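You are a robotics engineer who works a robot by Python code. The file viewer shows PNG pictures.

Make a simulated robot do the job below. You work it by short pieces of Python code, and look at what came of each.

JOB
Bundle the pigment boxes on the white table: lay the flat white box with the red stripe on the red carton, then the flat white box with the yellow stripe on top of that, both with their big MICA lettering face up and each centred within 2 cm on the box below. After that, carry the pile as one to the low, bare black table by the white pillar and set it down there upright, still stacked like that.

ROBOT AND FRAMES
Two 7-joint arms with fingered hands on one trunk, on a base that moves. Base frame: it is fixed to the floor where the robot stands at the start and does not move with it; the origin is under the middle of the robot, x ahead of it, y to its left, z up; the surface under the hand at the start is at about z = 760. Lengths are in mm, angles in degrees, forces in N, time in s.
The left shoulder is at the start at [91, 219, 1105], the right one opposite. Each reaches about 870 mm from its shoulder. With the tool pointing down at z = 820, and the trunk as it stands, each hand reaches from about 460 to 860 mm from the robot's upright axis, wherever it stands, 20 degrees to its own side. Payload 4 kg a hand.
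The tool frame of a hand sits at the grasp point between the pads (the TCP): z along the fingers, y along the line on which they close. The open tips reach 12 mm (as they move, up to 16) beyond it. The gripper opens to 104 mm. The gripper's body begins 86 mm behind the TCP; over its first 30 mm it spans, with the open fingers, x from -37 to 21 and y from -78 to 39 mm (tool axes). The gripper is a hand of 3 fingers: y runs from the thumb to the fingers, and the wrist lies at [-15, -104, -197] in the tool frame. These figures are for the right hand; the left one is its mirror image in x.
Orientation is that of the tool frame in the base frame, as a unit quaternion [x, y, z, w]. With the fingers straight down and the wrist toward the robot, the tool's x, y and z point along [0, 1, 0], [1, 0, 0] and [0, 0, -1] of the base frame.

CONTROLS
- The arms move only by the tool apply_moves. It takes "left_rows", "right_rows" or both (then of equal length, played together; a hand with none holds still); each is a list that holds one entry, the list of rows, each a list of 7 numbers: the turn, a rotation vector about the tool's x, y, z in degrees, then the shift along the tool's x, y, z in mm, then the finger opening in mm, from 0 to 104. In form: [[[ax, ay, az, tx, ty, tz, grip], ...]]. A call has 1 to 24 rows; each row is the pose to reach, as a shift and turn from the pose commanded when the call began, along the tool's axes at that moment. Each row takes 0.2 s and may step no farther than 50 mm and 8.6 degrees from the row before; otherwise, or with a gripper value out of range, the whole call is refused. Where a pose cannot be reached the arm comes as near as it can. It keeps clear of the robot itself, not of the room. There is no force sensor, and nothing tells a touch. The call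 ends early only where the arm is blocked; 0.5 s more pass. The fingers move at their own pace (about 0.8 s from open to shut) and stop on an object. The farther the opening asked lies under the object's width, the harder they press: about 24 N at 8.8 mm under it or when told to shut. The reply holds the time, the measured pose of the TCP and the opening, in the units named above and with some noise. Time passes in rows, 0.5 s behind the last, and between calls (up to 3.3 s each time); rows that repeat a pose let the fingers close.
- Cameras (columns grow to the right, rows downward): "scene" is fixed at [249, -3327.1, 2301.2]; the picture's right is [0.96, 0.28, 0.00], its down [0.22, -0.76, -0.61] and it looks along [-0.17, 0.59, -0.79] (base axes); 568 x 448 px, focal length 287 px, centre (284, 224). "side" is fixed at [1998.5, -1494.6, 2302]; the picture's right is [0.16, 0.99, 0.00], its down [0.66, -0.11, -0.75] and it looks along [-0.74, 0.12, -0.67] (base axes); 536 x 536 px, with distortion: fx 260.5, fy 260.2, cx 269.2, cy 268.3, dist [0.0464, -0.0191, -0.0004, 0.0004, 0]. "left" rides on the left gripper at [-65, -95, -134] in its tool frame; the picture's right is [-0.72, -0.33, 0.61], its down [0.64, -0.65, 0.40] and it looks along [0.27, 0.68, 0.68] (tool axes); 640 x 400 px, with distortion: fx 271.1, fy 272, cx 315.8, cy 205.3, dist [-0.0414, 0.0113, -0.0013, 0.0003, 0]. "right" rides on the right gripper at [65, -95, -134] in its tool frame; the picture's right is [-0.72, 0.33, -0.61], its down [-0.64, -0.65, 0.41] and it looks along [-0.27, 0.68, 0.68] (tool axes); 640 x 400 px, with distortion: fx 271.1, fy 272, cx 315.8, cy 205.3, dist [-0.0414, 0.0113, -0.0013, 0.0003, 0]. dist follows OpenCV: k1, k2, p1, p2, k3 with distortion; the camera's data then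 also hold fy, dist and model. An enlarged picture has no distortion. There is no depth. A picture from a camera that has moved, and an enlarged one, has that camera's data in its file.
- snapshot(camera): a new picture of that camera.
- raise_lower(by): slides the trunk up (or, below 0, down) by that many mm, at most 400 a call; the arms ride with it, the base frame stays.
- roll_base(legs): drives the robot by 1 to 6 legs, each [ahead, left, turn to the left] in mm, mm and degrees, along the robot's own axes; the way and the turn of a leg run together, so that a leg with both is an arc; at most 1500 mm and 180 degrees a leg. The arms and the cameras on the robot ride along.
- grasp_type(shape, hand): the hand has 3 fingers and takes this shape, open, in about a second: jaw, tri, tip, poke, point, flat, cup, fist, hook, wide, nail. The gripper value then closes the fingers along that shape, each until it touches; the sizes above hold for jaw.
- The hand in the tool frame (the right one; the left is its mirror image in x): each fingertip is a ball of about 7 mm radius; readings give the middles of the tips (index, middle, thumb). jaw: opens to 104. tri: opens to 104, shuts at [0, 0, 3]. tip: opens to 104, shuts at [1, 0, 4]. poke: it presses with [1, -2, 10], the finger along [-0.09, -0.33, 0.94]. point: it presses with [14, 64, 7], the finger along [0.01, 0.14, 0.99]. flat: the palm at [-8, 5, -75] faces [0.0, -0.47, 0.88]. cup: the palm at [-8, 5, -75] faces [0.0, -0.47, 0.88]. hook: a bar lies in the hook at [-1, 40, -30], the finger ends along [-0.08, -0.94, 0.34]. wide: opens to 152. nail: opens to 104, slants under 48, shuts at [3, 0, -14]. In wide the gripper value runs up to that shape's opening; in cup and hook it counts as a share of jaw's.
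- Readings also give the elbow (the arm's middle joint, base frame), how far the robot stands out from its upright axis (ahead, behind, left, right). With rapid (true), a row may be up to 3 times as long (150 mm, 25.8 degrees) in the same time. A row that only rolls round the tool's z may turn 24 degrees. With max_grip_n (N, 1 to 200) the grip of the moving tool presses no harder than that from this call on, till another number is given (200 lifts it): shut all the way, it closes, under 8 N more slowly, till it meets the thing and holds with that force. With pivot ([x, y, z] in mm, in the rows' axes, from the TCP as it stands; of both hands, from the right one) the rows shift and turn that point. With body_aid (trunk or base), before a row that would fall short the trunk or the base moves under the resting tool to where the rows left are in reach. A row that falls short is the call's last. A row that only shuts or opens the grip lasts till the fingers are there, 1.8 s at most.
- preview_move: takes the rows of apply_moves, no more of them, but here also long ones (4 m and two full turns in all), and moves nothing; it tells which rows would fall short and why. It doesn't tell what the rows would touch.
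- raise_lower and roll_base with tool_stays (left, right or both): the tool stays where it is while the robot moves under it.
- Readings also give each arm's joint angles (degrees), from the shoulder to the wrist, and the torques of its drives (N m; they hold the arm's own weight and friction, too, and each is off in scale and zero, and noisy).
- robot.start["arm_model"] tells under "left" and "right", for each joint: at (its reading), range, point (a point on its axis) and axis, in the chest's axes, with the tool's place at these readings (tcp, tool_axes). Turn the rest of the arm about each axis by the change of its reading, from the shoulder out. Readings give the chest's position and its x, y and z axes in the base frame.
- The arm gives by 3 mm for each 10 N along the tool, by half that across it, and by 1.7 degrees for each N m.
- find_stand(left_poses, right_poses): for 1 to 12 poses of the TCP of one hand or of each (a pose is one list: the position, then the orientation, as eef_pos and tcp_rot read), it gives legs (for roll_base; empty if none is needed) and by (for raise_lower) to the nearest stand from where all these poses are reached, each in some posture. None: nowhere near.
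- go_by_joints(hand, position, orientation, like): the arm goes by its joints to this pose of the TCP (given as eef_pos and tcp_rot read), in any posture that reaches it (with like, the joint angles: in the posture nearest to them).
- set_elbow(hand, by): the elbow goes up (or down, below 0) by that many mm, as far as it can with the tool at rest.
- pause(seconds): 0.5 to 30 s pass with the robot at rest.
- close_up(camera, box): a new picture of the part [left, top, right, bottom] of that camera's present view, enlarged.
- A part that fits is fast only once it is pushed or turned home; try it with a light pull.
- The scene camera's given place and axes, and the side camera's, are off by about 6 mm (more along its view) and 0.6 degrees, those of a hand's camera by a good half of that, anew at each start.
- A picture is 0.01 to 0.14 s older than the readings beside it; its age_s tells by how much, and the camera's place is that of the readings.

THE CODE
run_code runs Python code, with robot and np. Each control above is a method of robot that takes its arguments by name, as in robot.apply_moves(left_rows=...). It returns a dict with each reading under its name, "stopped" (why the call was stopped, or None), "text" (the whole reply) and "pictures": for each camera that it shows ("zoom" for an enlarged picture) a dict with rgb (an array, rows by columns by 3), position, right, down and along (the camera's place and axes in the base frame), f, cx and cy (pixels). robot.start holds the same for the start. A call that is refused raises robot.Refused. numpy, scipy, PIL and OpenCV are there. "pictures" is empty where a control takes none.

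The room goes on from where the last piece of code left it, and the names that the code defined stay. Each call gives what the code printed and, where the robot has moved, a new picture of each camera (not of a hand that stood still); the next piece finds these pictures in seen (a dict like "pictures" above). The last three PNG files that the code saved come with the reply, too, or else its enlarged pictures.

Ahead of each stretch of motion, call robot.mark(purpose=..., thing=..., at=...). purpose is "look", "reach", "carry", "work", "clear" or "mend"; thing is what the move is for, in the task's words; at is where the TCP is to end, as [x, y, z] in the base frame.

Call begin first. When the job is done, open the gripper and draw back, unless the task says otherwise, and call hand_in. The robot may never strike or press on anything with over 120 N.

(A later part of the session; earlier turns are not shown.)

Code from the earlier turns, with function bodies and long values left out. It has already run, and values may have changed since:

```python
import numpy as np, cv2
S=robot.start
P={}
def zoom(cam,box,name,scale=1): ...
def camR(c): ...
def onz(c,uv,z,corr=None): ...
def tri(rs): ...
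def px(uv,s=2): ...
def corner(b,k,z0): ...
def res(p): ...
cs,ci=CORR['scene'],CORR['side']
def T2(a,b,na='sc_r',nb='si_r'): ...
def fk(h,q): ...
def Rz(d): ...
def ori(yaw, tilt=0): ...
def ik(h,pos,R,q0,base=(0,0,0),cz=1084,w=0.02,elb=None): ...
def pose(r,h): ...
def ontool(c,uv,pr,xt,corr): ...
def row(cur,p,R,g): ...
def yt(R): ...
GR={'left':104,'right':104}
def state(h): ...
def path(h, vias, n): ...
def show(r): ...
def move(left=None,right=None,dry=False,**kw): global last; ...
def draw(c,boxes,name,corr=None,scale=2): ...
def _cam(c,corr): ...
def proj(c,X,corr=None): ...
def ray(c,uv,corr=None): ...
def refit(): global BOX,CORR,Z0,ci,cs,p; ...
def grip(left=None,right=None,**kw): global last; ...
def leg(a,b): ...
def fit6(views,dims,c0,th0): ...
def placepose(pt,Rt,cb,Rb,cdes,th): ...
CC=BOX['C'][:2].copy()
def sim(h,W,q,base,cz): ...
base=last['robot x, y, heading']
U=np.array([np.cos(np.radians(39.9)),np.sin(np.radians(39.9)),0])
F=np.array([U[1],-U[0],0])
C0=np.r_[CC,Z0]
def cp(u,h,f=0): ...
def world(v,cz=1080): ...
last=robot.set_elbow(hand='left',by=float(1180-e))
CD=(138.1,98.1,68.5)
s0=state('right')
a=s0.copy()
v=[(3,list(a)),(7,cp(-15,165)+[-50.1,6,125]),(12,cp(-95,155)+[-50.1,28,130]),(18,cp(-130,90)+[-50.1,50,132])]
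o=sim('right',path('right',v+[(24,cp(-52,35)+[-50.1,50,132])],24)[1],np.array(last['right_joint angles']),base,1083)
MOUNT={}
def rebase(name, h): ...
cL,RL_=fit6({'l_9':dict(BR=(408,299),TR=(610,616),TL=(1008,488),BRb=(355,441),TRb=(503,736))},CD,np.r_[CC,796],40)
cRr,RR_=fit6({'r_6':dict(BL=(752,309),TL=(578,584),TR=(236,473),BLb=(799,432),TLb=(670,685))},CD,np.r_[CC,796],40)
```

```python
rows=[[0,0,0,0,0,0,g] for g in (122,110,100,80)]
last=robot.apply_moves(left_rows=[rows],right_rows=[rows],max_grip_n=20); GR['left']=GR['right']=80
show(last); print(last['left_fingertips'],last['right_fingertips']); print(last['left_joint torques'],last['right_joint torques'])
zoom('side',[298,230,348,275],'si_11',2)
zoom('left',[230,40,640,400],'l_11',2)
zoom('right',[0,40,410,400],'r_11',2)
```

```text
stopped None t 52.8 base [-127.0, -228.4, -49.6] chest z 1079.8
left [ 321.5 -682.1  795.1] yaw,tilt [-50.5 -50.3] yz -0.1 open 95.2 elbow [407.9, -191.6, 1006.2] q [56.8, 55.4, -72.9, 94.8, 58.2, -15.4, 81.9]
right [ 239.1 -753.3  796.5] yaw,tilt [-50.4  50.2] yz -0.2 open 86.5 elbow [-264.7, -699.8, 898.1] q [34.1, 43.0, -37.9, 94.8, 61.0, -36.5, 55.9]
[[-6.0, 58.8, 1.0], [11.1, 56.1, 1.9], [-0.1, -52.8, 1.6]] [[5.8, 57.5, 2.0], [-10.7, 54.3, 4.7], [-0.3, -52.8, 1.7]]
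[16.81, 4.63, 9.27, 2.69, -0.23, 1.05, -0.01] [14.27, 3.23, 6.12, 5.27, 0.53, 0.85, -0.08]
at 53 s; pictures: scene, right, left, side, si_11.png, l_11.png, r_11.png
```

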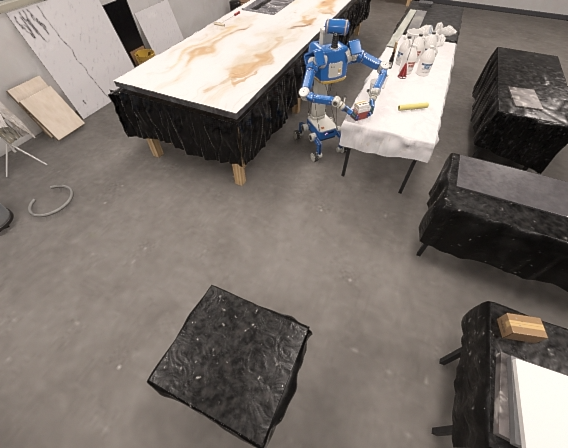

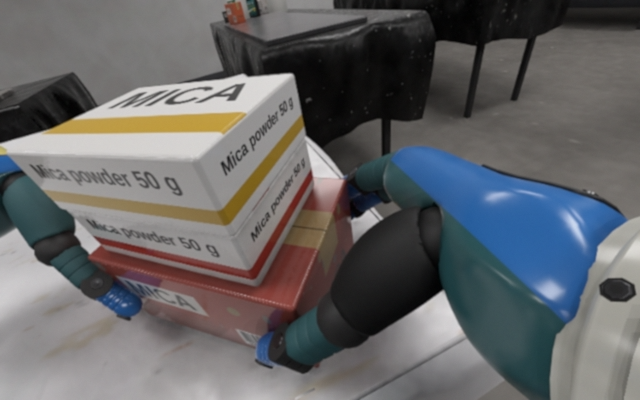

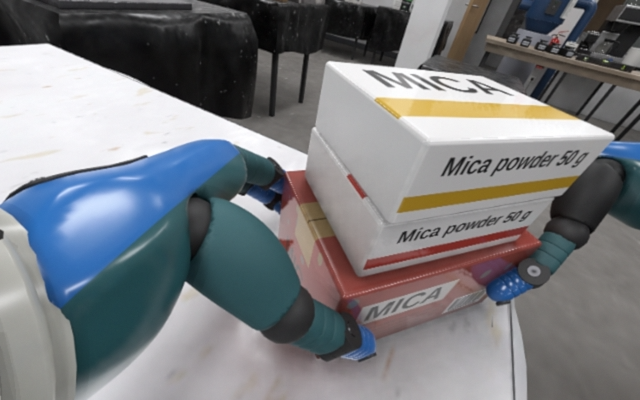

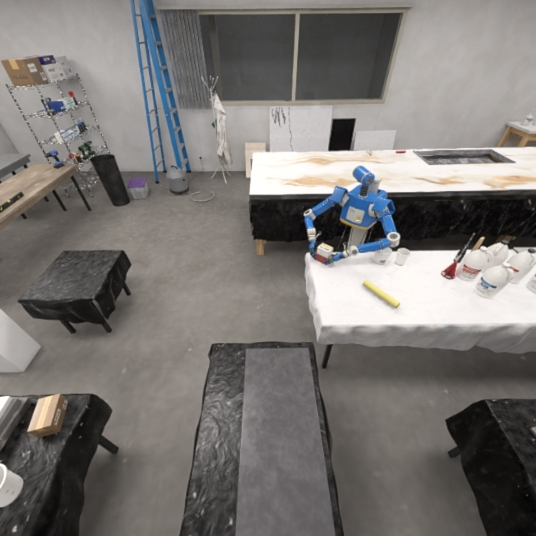

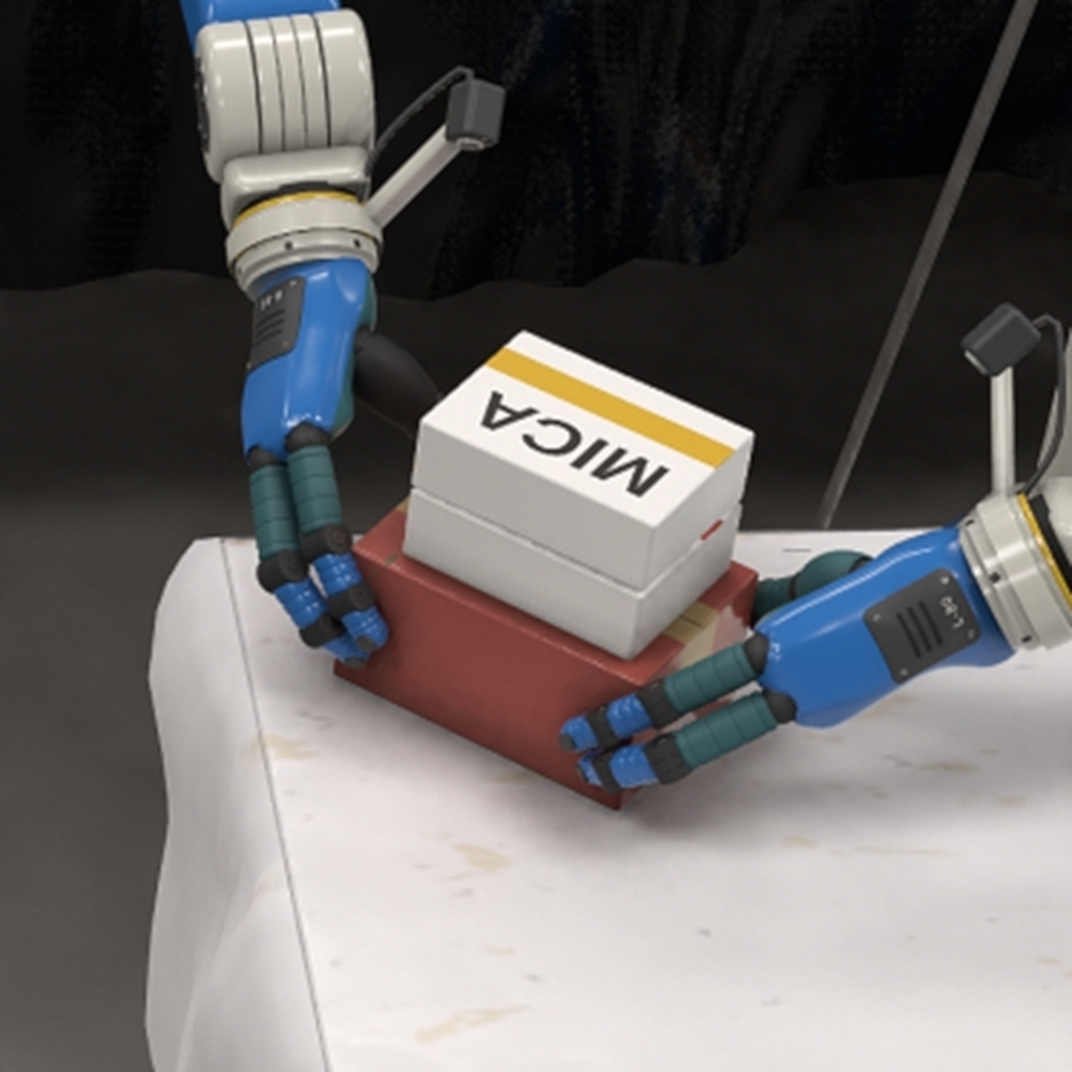

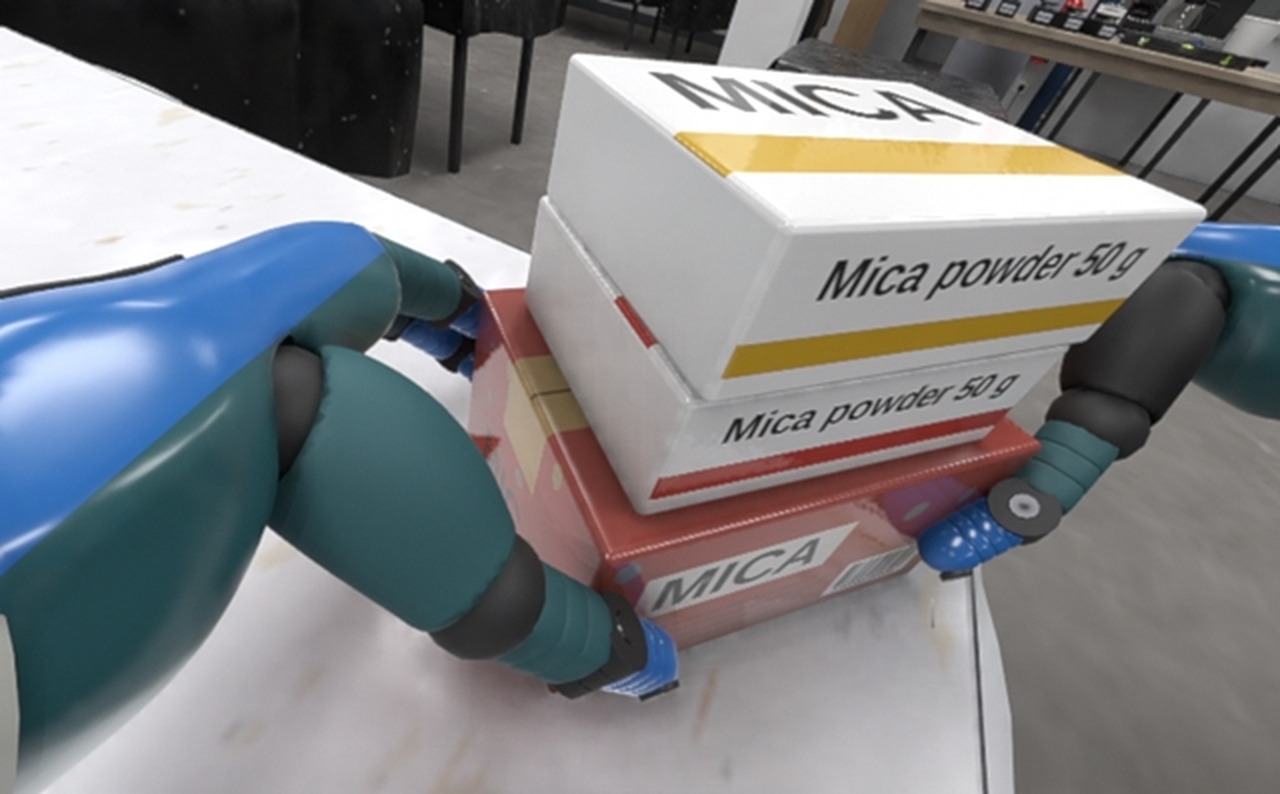

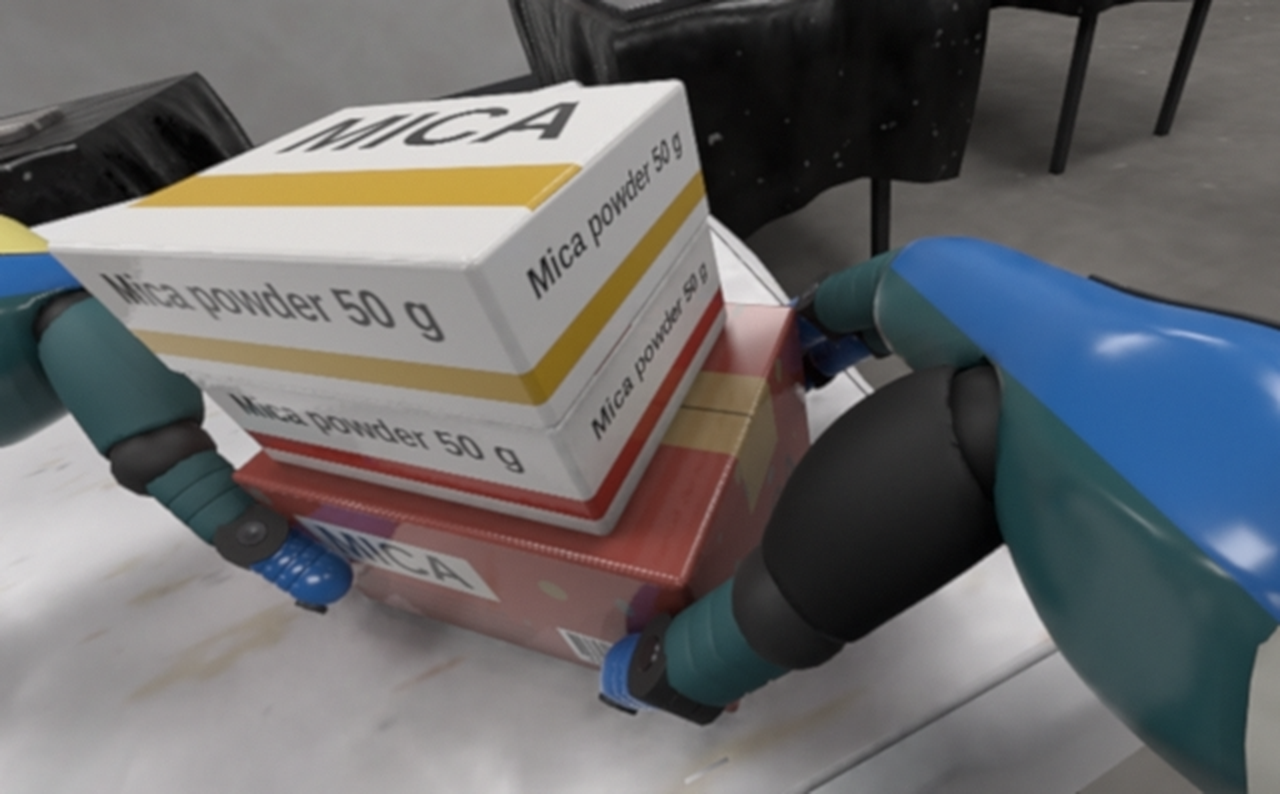

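```python
def both(d,n,g):
    a={}
    for h in ('left','right'):
        R=pose(last,h)[1]; v=R.T@np.array(d,float)
        a[h+'_rows']=[[[0,0,0]+[float(x) for x in v*(3*s*s-2*s**3)]+[g] for s in np.arange(1,n+1)/n]]
    return a
G0={h:pose(last,h) for h in ('left','right')}
robot.mark(purpose='carry',thing='the pile of pigment boxes',at=cp(-51,95))
last=robot.apply_moves(**both([0,0,60],9,72)); GR['left']=GR['right']=72
show(last); print(last['left_fingertips'],last['right_fingertips']); print(last['left_joint torques'],last['right_joint torques'],last['stands out'])
zoom('side',[298,225,348,270],'si_12',2)
zoom('left',[230,40,640,400],'l_12',2)
zoom('right',[0,40,410,400],'r_12',2)
```

```text
stopped None t 55.0 base [-126.9, -228.4, -49.6] chest z 1078.2
left [ 323.9 -684.5  853.4] yaw,tilt [-50.4 -50.1] yz -0.2 open 94.0 elbow [418.4, -186.7, 1044.6] q [63.3, 60.1, -73.3, 99.9, 63.1, -19.2, 83.7]
right [ 241.2 -754.5  855. ] yaw,tilt [-50.5  50.3] yz -0.3 open 87.2 elbow [-261.3, -713.6, 916.8] q [37.6, 45.5, -34.8, 99.9, 61.2, -43.0, 61.4]
[[-4.0, 56.8, 1.4], [11.0, 55.5, 2.6], [1.2, -50.9, 3.4]] [[5.8, 57.5, 2.0], [-10.7, 54.3, 4.7], [-1.1, -52.2, 1.7]]
[17.69, 4.38, 10.86, 2.88, -0.2, 1.5, -0.03] [15.98, 3.13, 7.03, 5.06, 0.71, 1.2, -0.01] [713.0, 343.0, 512.0, 499.0]
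at 55 s; pictures: scene, right, left, side, si_12.png, l_12.png, r_12.png
```

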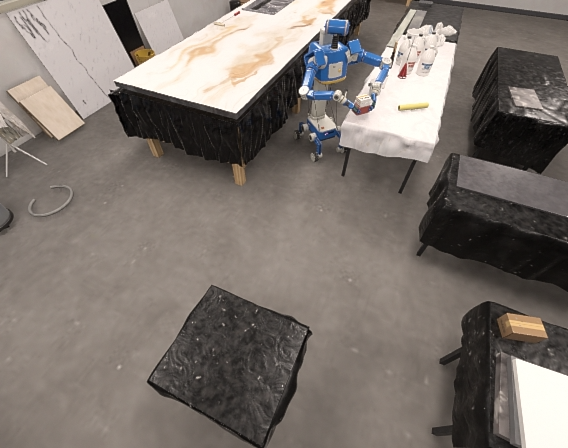

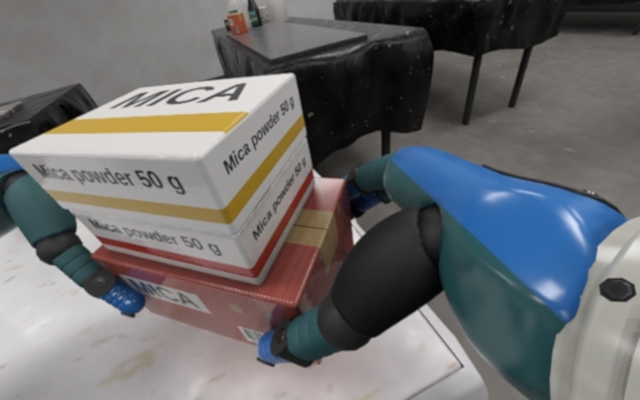

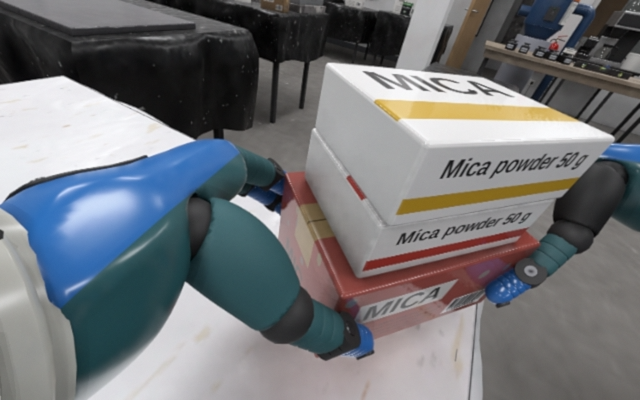

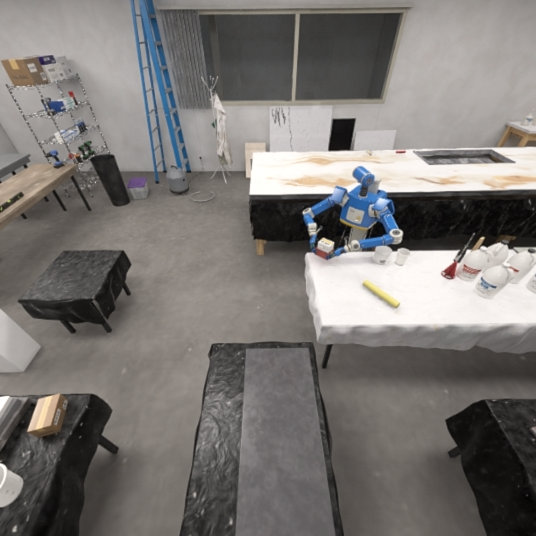

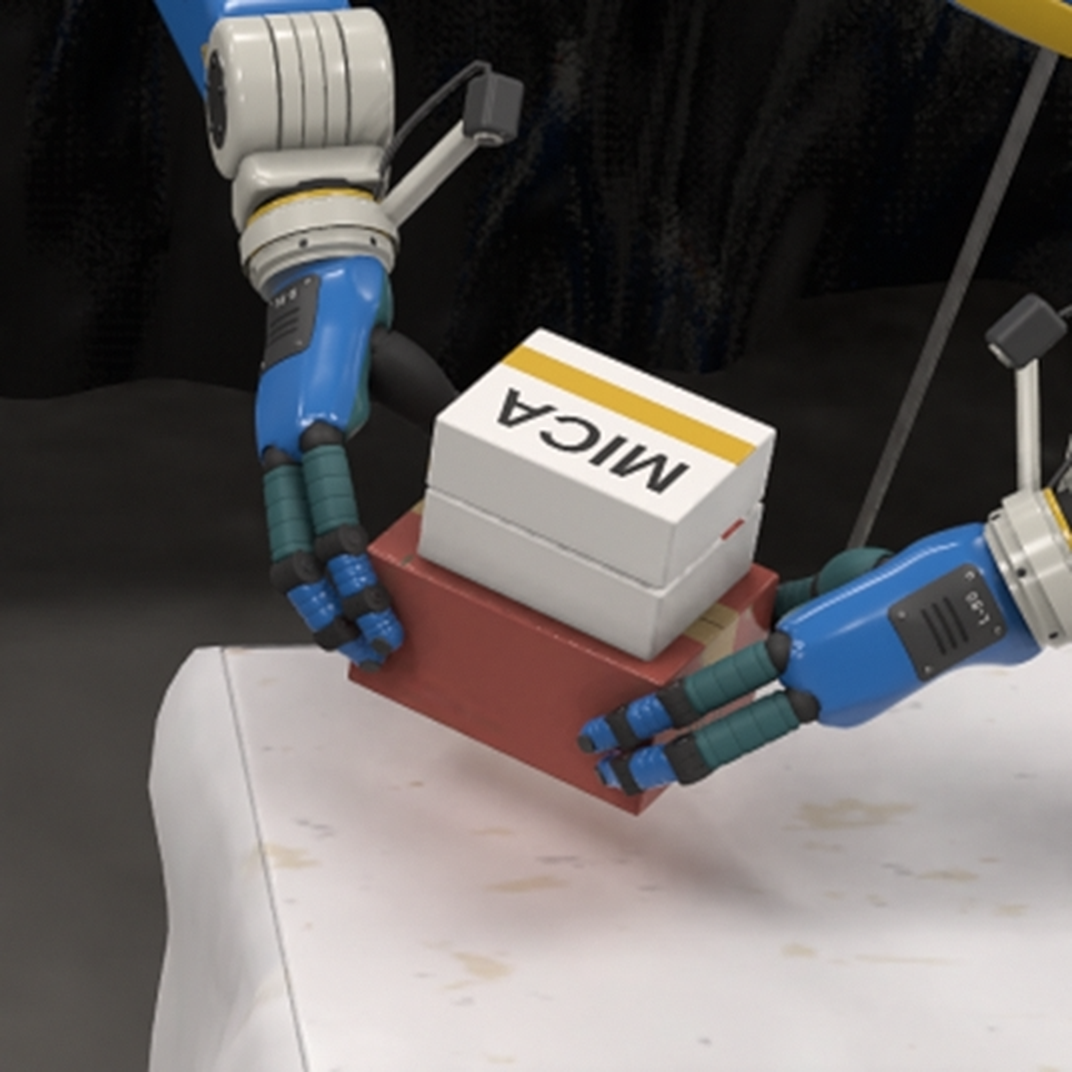

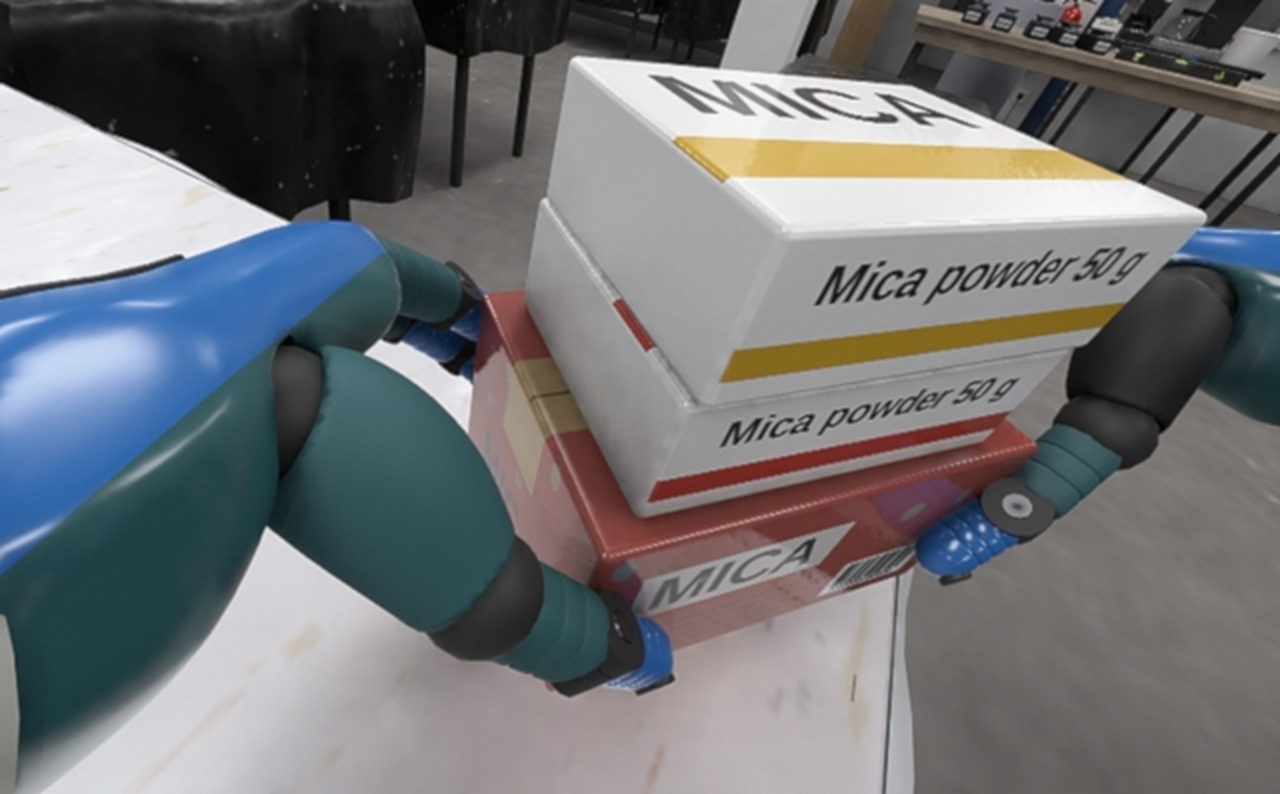

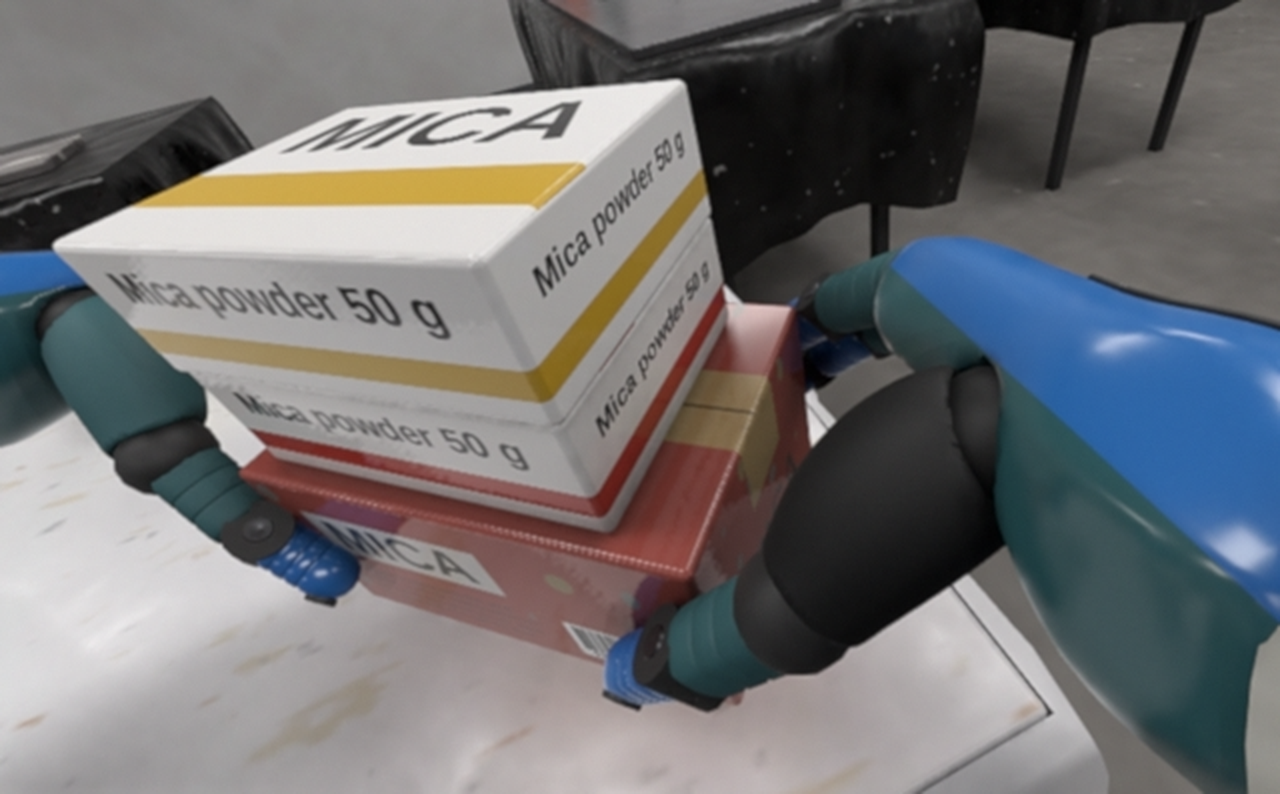

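```python
zoom('scene',[280,95,370,180],'sc_base2',2)
zoom('scene',[100,130,440,400],'sc_way',2)
```

```text
at 55 s; pictures: sc_base2.png, sc_way.png
```

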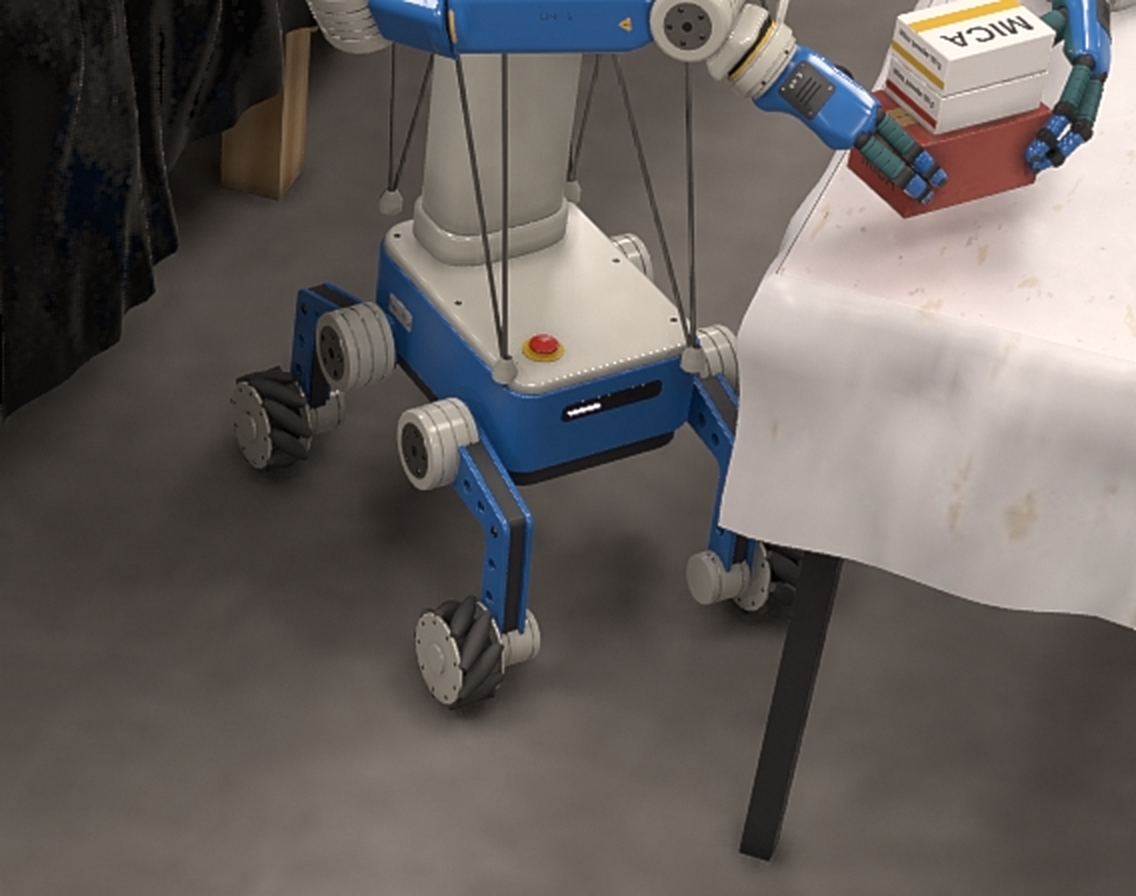

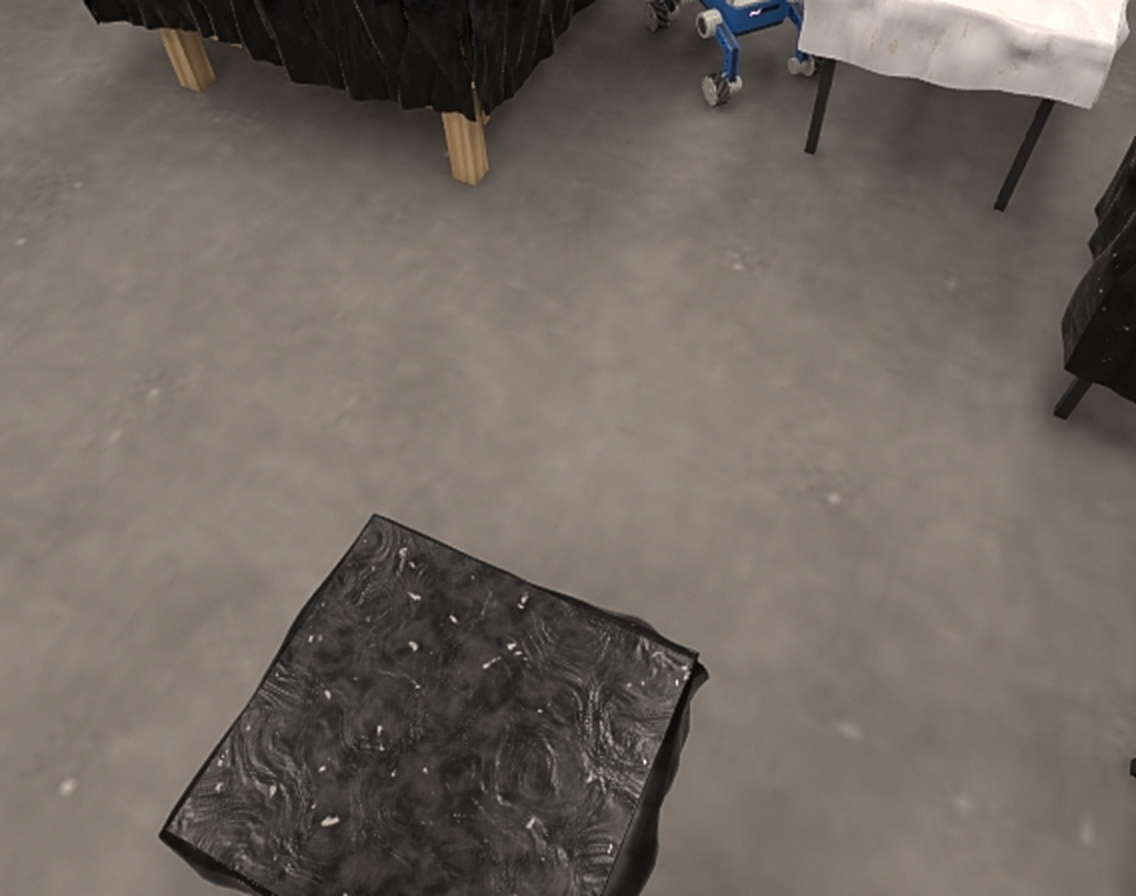

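```python
b0=np.array(last['robot x, y, heading'])
def torobot(X): return Rz(-b0[2])@(np.array(X)-np.r_[b0[:2],0])
for u in [(252,425),(440,660)]: print('wheel',torobot(onz(P['sc_base2'],px(u),55,cs)))
print('leg',onz(P['sc_base2'],px((740,850)),0,cs),onz(P['sc_base2'],px((770,861)),0,cs),'skirt',onz(P['sc_base2'],px((155,292)),220,cs),onz(P['sc_base2'],px((5,415)),220,cs))
def arc(a,l,n=25):
    o=[]
    for s in np.linspace(0,1,n):
        th=np.radians(l[2]*s); k=np.sinc(th/2/np.pi)
        d=Rz(a[2]+l[2]*s/2)[:2,:2]@np.array(l[:2])*s*k; o.append([a[0]+d[0],a[1]+d[1],a[2]+l[2]*s])
    return o
from matplotlib.path import Path as _P
```

```text
wheel [-251.5 -228.    55. ]
wheel [ 242.9 -230.6   55. ]
leg [ 234.5 -724.3    0. ] [ 269.2 -732.9    0. ] skirt [-588.9 -188.3  220. ] [-689.8 -474.9  220. ]
Traceback (most recent call last):
  File "code38", line 12, in <module>
    from matplotlib.path import Path as _P
ModuleNotFoundError: No module named 'matplotlib'
at 55 s; pictures: none, as the robot has not moved
```

```python
nn=np.array([0.988,-0.154]); aa=np.array([-0.154,-0.988])
def dq(pt,n0,a0,side):
    # distance to a quarter plane: n*side>n0*side and along<a0
    dn=(n0-pt@nn)*side; da=pt@aa-a0
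    return np.hypot(max(dn,0),max(da,0)) if (dn>0 or da>0) else max(dn,da)
bigc=np.array([-741,-1273]); whc=np.array([147,-836]); legc=np.array([245,-712])
er=torobot(last['right_elbow'])[:2]; print(er)
def clear(ps):
    m={'wheel-big':1e9,'wheel-leg':1e9,'body-white':1e9,'elbow-big':1e9}
    for x,y,h in ps:
        R=Rz(h)[:2,:2]; o=np.array([x,y])
        for c in [(310,225),(310,-225),(-310,225),(-310,-225)]:
            w=o+R@c; m['wheel-big']=min(m['wheel-big'],dq(w,bigc@nn,bigc@aa,-1)); m['wheel-leg']=min(m['wheel-leg'],np.linalg.norm(w-legc)-25)
        for c in [(200,150),(-250,150),(-250,-150)]:
            w=o+R@c; m['body-white']=min(m['body-white'],dq(w,whc@nn-30,whc@aa+30,1))
        m['elbow-big']=min(m['elbow-big'],dq(o+R@er,bigc@nn,bigc@aa,-1)-80)
    return m
S2=(-21,-2292,-98.2); best=[]
for al in (900,1100,1300):
  for n_ in (-160,-130,-100,-70):
    for h in (-58,-64,-70,-76,-82):
        v=np.r_[nn*n_+aa*al,h]; l1=leg(b0,v); l2=leg(v,S2)
        if max(np.hypot(*l1[:2]),np.hypot(*l2[:2]))>1480: continue
        m=clear(arc(b0,l1)+arc(v,l2)); best.append((min(m.values()),al,n_,h,v,{k:round(float(x)) for k,x in m.items()}))
best.sort(key=lambda t:-t[0]); print(clear([b0]))
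for b in best[:8]: print(b)
```

```text
[ 282.4 -416.8]
{'wheel-big': np.float64(64.16778670700126), 'wheel-leg': np.float64(332.1151301971993), 'body-white': np.float64(84.77132021540774), 'elbow-big': np.float64(307.7959999999998)}
(np.float64(42.683103664879695), 900, -130, -64, array([-267. , -869.2,  -64. ]), {'wheel-big': 44, 'wheel-leg': 43, 'body-white': 81, 'elbow-big': 145})
(np.float64(38.016729922663885), 900, -130, -70, array([-267. , -869.2,  -70. ]), {'wheel-big': 59, 'wheel-leg': 38, 'body-white': 75, 'elbow-big': 97})
(np.float64(33.13532237025328), 1300, -130, -58, array([ -328.6, -1264.4,   -58. ]), {'wheel-big': 33, 'wheel-leg': 36, 'body-white': 81, 'elbow-big': 257})
(np.float64(33.13532237025322), 1100, -130, -58, array([ -297.8, -1066.8,   -58. ]), {'wheel-big': 33, 'wheel-leg': 40, 'body-white': 83, 'elbow-big': 232})
(np.float64(33.135322370253164), 900, -130, -58, array([-267. , -869.2,  -58. ]), {'wheel-big': 33, 'wheel-leg': 49, 'body-white': 85, 'elbow-big': 196})
(np.float64(32.447967068300166), 900, -100, -58, array([-237.4, -873.8,  -58. ]), {'wheel-big': 63, 'wheel-leg': 32, 'body-white': 78, 'elbow-big': 226})
(np.float64(31.661257818725083), 1100, -130, -64, array([ -297.8, -1066.8,   -64. ]), {'wheel-big': 44, 'wheel-leg': 32, 'body-white': 76, 'elbow-big': 194})
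(np.float64(31.45348238103044), 900, -130, -76, array([-267. , -869.2,  -76. ]), {'wheel-big': 64, 'wheel-leg': 31, 'body-white': 70, 'elbow-big': 52})
at 55 s; pictures: none, as the robot has not moved
```

```python
best=[]
for a1 in (400,480,560):
 for n1 in (-130,-110,-90):
  for h1 in (-66,-72,-78):
   for a2 in (1200,1400):
    for n2 in (-130,-100,-70):
      v1=np.r_[nn*n1+aa*a1,h1]; v2=np.r_[nn*n2+aa*a2,h1]
      L=[leg(b0,v1),leg(v1,v2),leg(v2,S2)]
      m=clear(arc(b0,L[0],8)[1:]+arc(v1,L[1],20)+arc(v2,L[2],12)); best.append((round(min(m.values())),v1,v2,{k:round(float(x)) for k,x in m.items()}))
best.sort(key=lambda t:-t[0]); print(b0[:2]@aa,b0[:2]@nn)
for b in best[:8]: print(b)
```

```text
245.2018 -90.20360000000001
(75, array([-162.8, -460.4,  -78. ]), array([ -254. , -1174.8,   -78. ]), {'wheel-big': 75, 'wheel-leg': 80, 'body-white': 78, 'elbow-big': 77})
(75, array([-162.8, -460.4,  -78. ]), array([ -284.8, -1372.4,   -78. ]), {'wheel-big': 75, 'wheel-leg': 80, 'body-white': 78, 'elbow-big': 77})
(72, array([-150.5, -381.3,  -78. ]), array([ -254. , -1174.8,   -78. ]), {'wheel-big': 72, 'wheel-leg': 96, 'body-white': 82, 'elbow-big': 77})
(72, array([-150.5, -381.3,  -78. ]), array([ -314.4, -1367.8,   -78. ]), {'wheel-big': 72, 'wheel-leg': 97, 'body-white': 82, 'elbow-big': 72})
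(72, array([-150.5, -381.3,  -78. ]), array([ -284.8, -1372.4,   -78. ]), {'wheel-big': 72, 'wheel-leg': 95, 'body-white': 82, 'elbow-big': 77})
(72, array([-162.8, -460.4,  -72. ]), array([ -283.6, -1170.2,   -72. ]), {'wheel-big': 72, 'wheel-leg': 77, 'body-white': 79, 'elbow-big': 116})
(72, array([-162.8, -460.4,  -72. ]), array([ -254. , -1174.8,   -72. ]), {'wheel-big': 72, 'wheel-leg': 77, 'body-white': 79, 'elbow-big': 122})
(72, array([-162.8, -460.4,  -72. ]), array([ -314.4, -1367.8,   -72. ]), {'wheel-big': 72, 'wheel-leg': 77, 'body-white': 79, 'elbow-big': 117})
at 55 s; pictures: none, as the robot has not moved
```

```python
v1=(-157,-420,-75); v2=(-255,-1180,-75)
L=[leg(b0,v1),leg(v1,v2)]; print(L,clear(arc(b0,L[0],8)[1:]+arc(v1,L[1],20)+arc(v2,leg(v2,S2),12)))
robot.mark(purpose='carry',thing='the pile of pigment boxes',at=[-163,-2919,635])
last=robot.roll_base(legs=L); show(last); print(last['left_fingertips'],last['right_fingertips'])
zoom('left',[230,40,640,400],'l_13',2)
zoom('right',[0,40,410,400],'r_13',2)
```

```text
[[156.93157360278212, -116.66708282389307, -25.400000000000006], [708.739361559645, -291.36320525424446, 0.0]] {'wheel-big': np.float64(72.18944647736907), 'wheel-leg': np.float64(85.1212892295052), 'body-white': np.float64(80.16469422778508), 'elbow-big': np.float64(98.67674892687745)}
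stopped None t 61.1 base [-257.2, -1179.7, -75.3] chest z 1078.4
left [  -47.2 -1786.2   854.8] yaw,tilt [-75.8 -50.2] yz -0.2 open 85.8 elbow [251.4, -1381.1, 1047.3] q [63.1, 60.0, -73.1, 99.9, 62.8, -19.4, 84.0]
right [ -153.3 -1813.5   855. ] yaw,tilt [-76.3  50.4] yz -0.0 open 87.3 elbow [-589.9, -1557.2, 918.5] q [37.5, 45.5, -34.7, 100.0, 61.1, -43.0, 61.5]
[[-5.7, 56.6, 1.8], [11.3, 53.9, 4.7], [0.9, -51.4, 1.9]] [[5.6, 55.0, 1.5], [-12.0, 52.7, 4.4], [-1.1, -52.2, 1.7]]
at 61 s; pictures: scene, right, left, side, l_13.png, r_13.png
```

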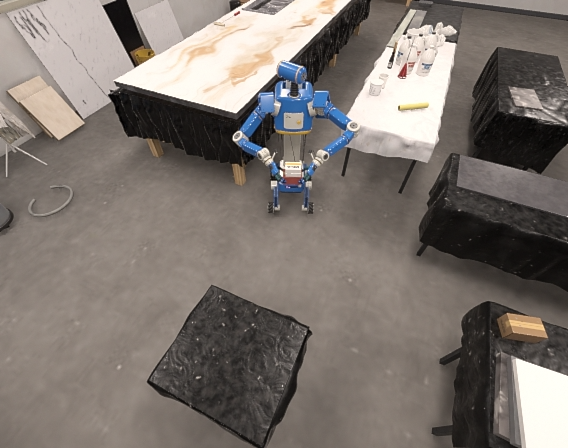

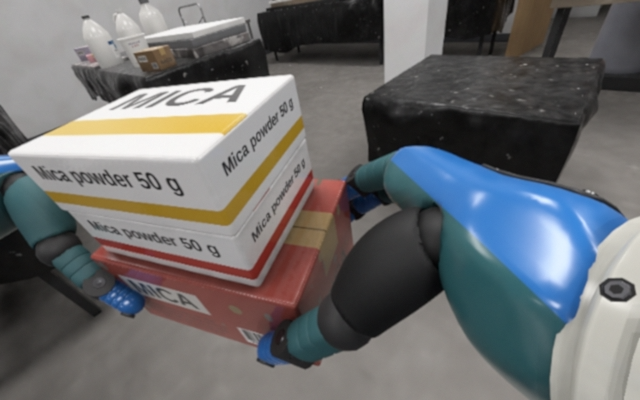

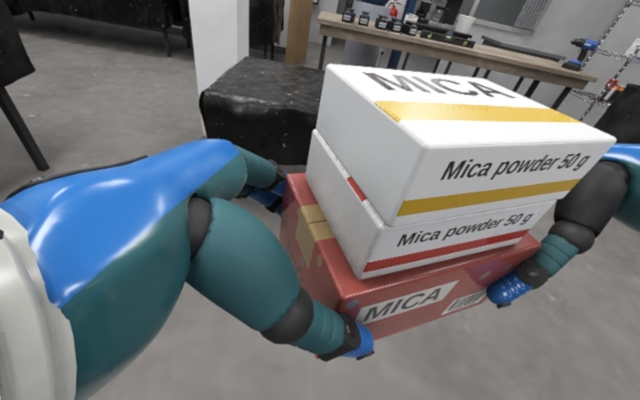

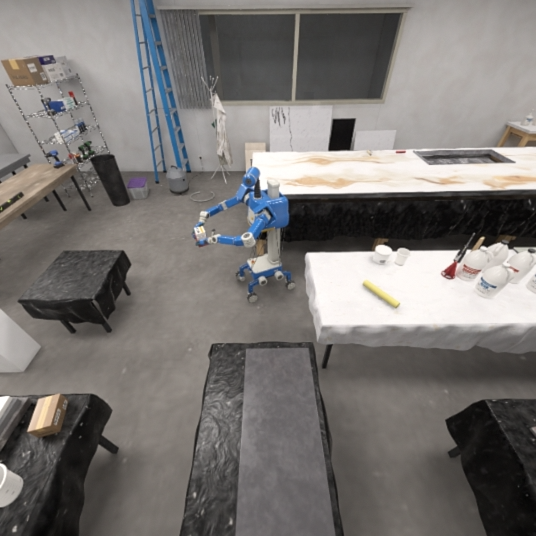

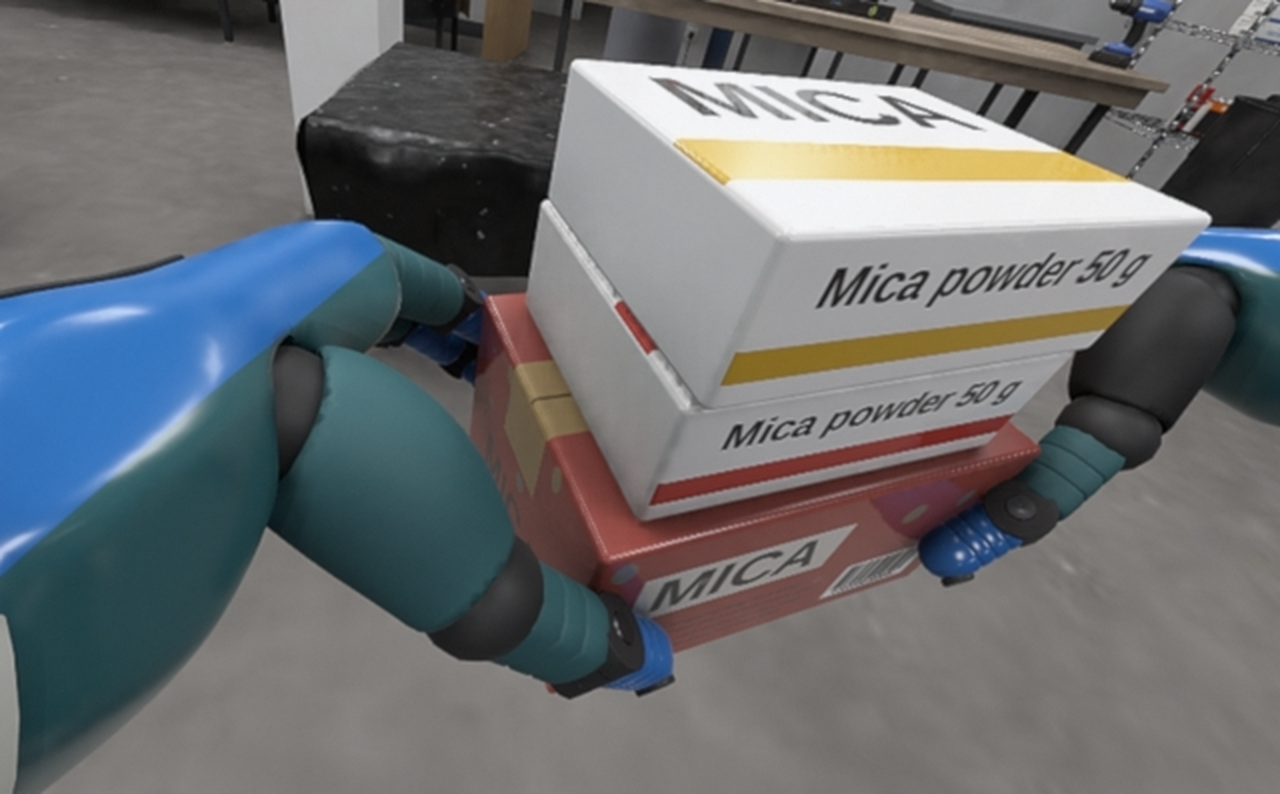

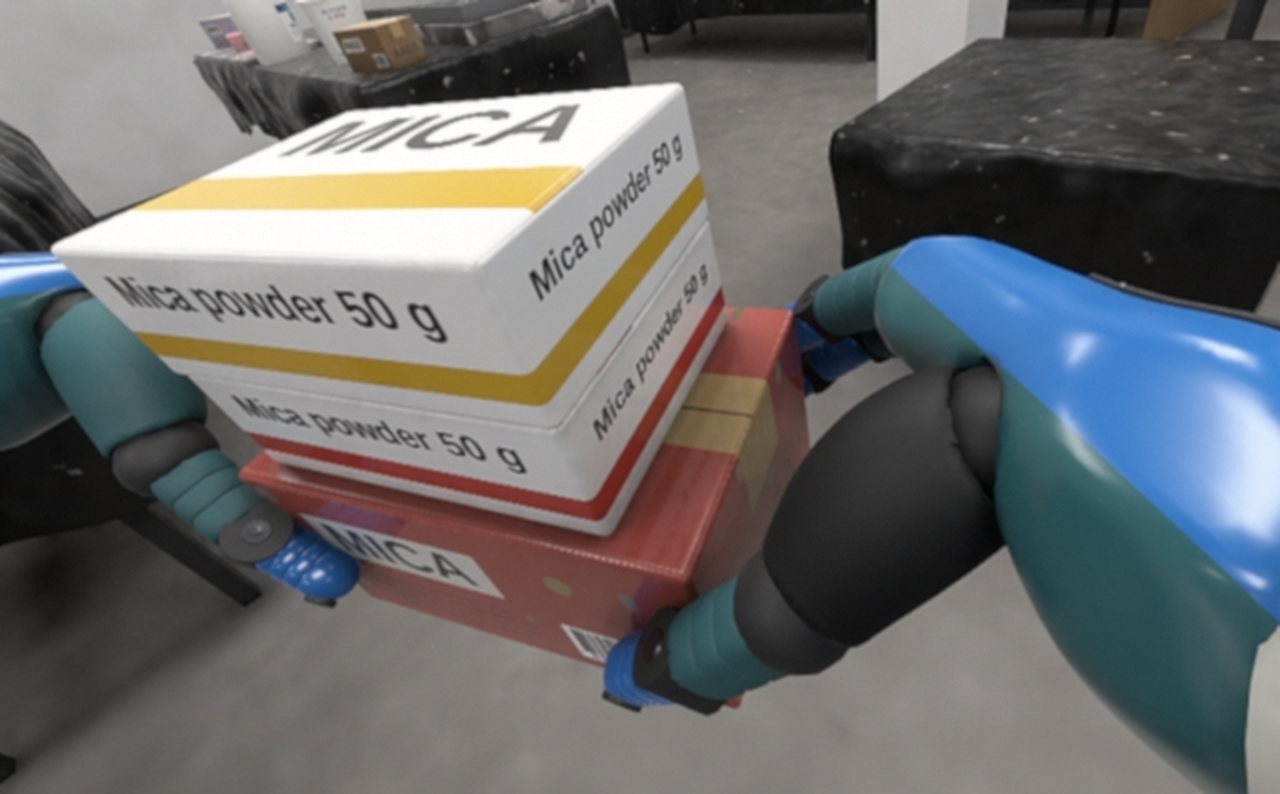

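```python
zoom('right',[350,30,620,190],'r_14',2)
lg=leg(last['robot x, y, heading'],S2); print(lg)
last=robot.roll_base(legs=[lg]); show(last); print(last['left_fingertips'],last['right_fingertips'])
zoom('left',[0,0,640,400],'l_15',2)
zoom('right',[0,0,640,400],'r_15',2)
zoom('scene',[130,250,330,448],'sc_15',2)
```

```text
[1131.417603885428, 173.91600366981976, -22.900000000000006]
stopped None t 67.1 base [-16.1, -2298.7, -97.9] chest z 1079.0
left [  -57.7 -2936.3   855.5] yaw,tilt [-98.6 -50.1] yz -0.3 open 85.2 elbow [374.6, -2679.2, 1046.4] q [63.2, 60.1, -73.0, 100.0, 62.8, -19.5, 84.0]
right [ -166.3 -2921.8   855.3] yaw,tilt [-99.   50.4] yz -0.0 open 88.1 elbow [-471.7, -2518.7, 918.6] q [37.5, 45.6, -34.7, 100.0, 61.1, -43.1, 61.5]
[[-4.9, 55.8, 1.7], [10.7, 54.3, 2.6], [0.9, -51.4, 1.9]] [[5.6, 55.0, 1.5], [-10.7, 52.6, 5.1], [-1.1, -52.2, 1.7]]
at 67 s; pictures: scene, right, left, side, l_15.png, r_15.png, sc_15.png
```

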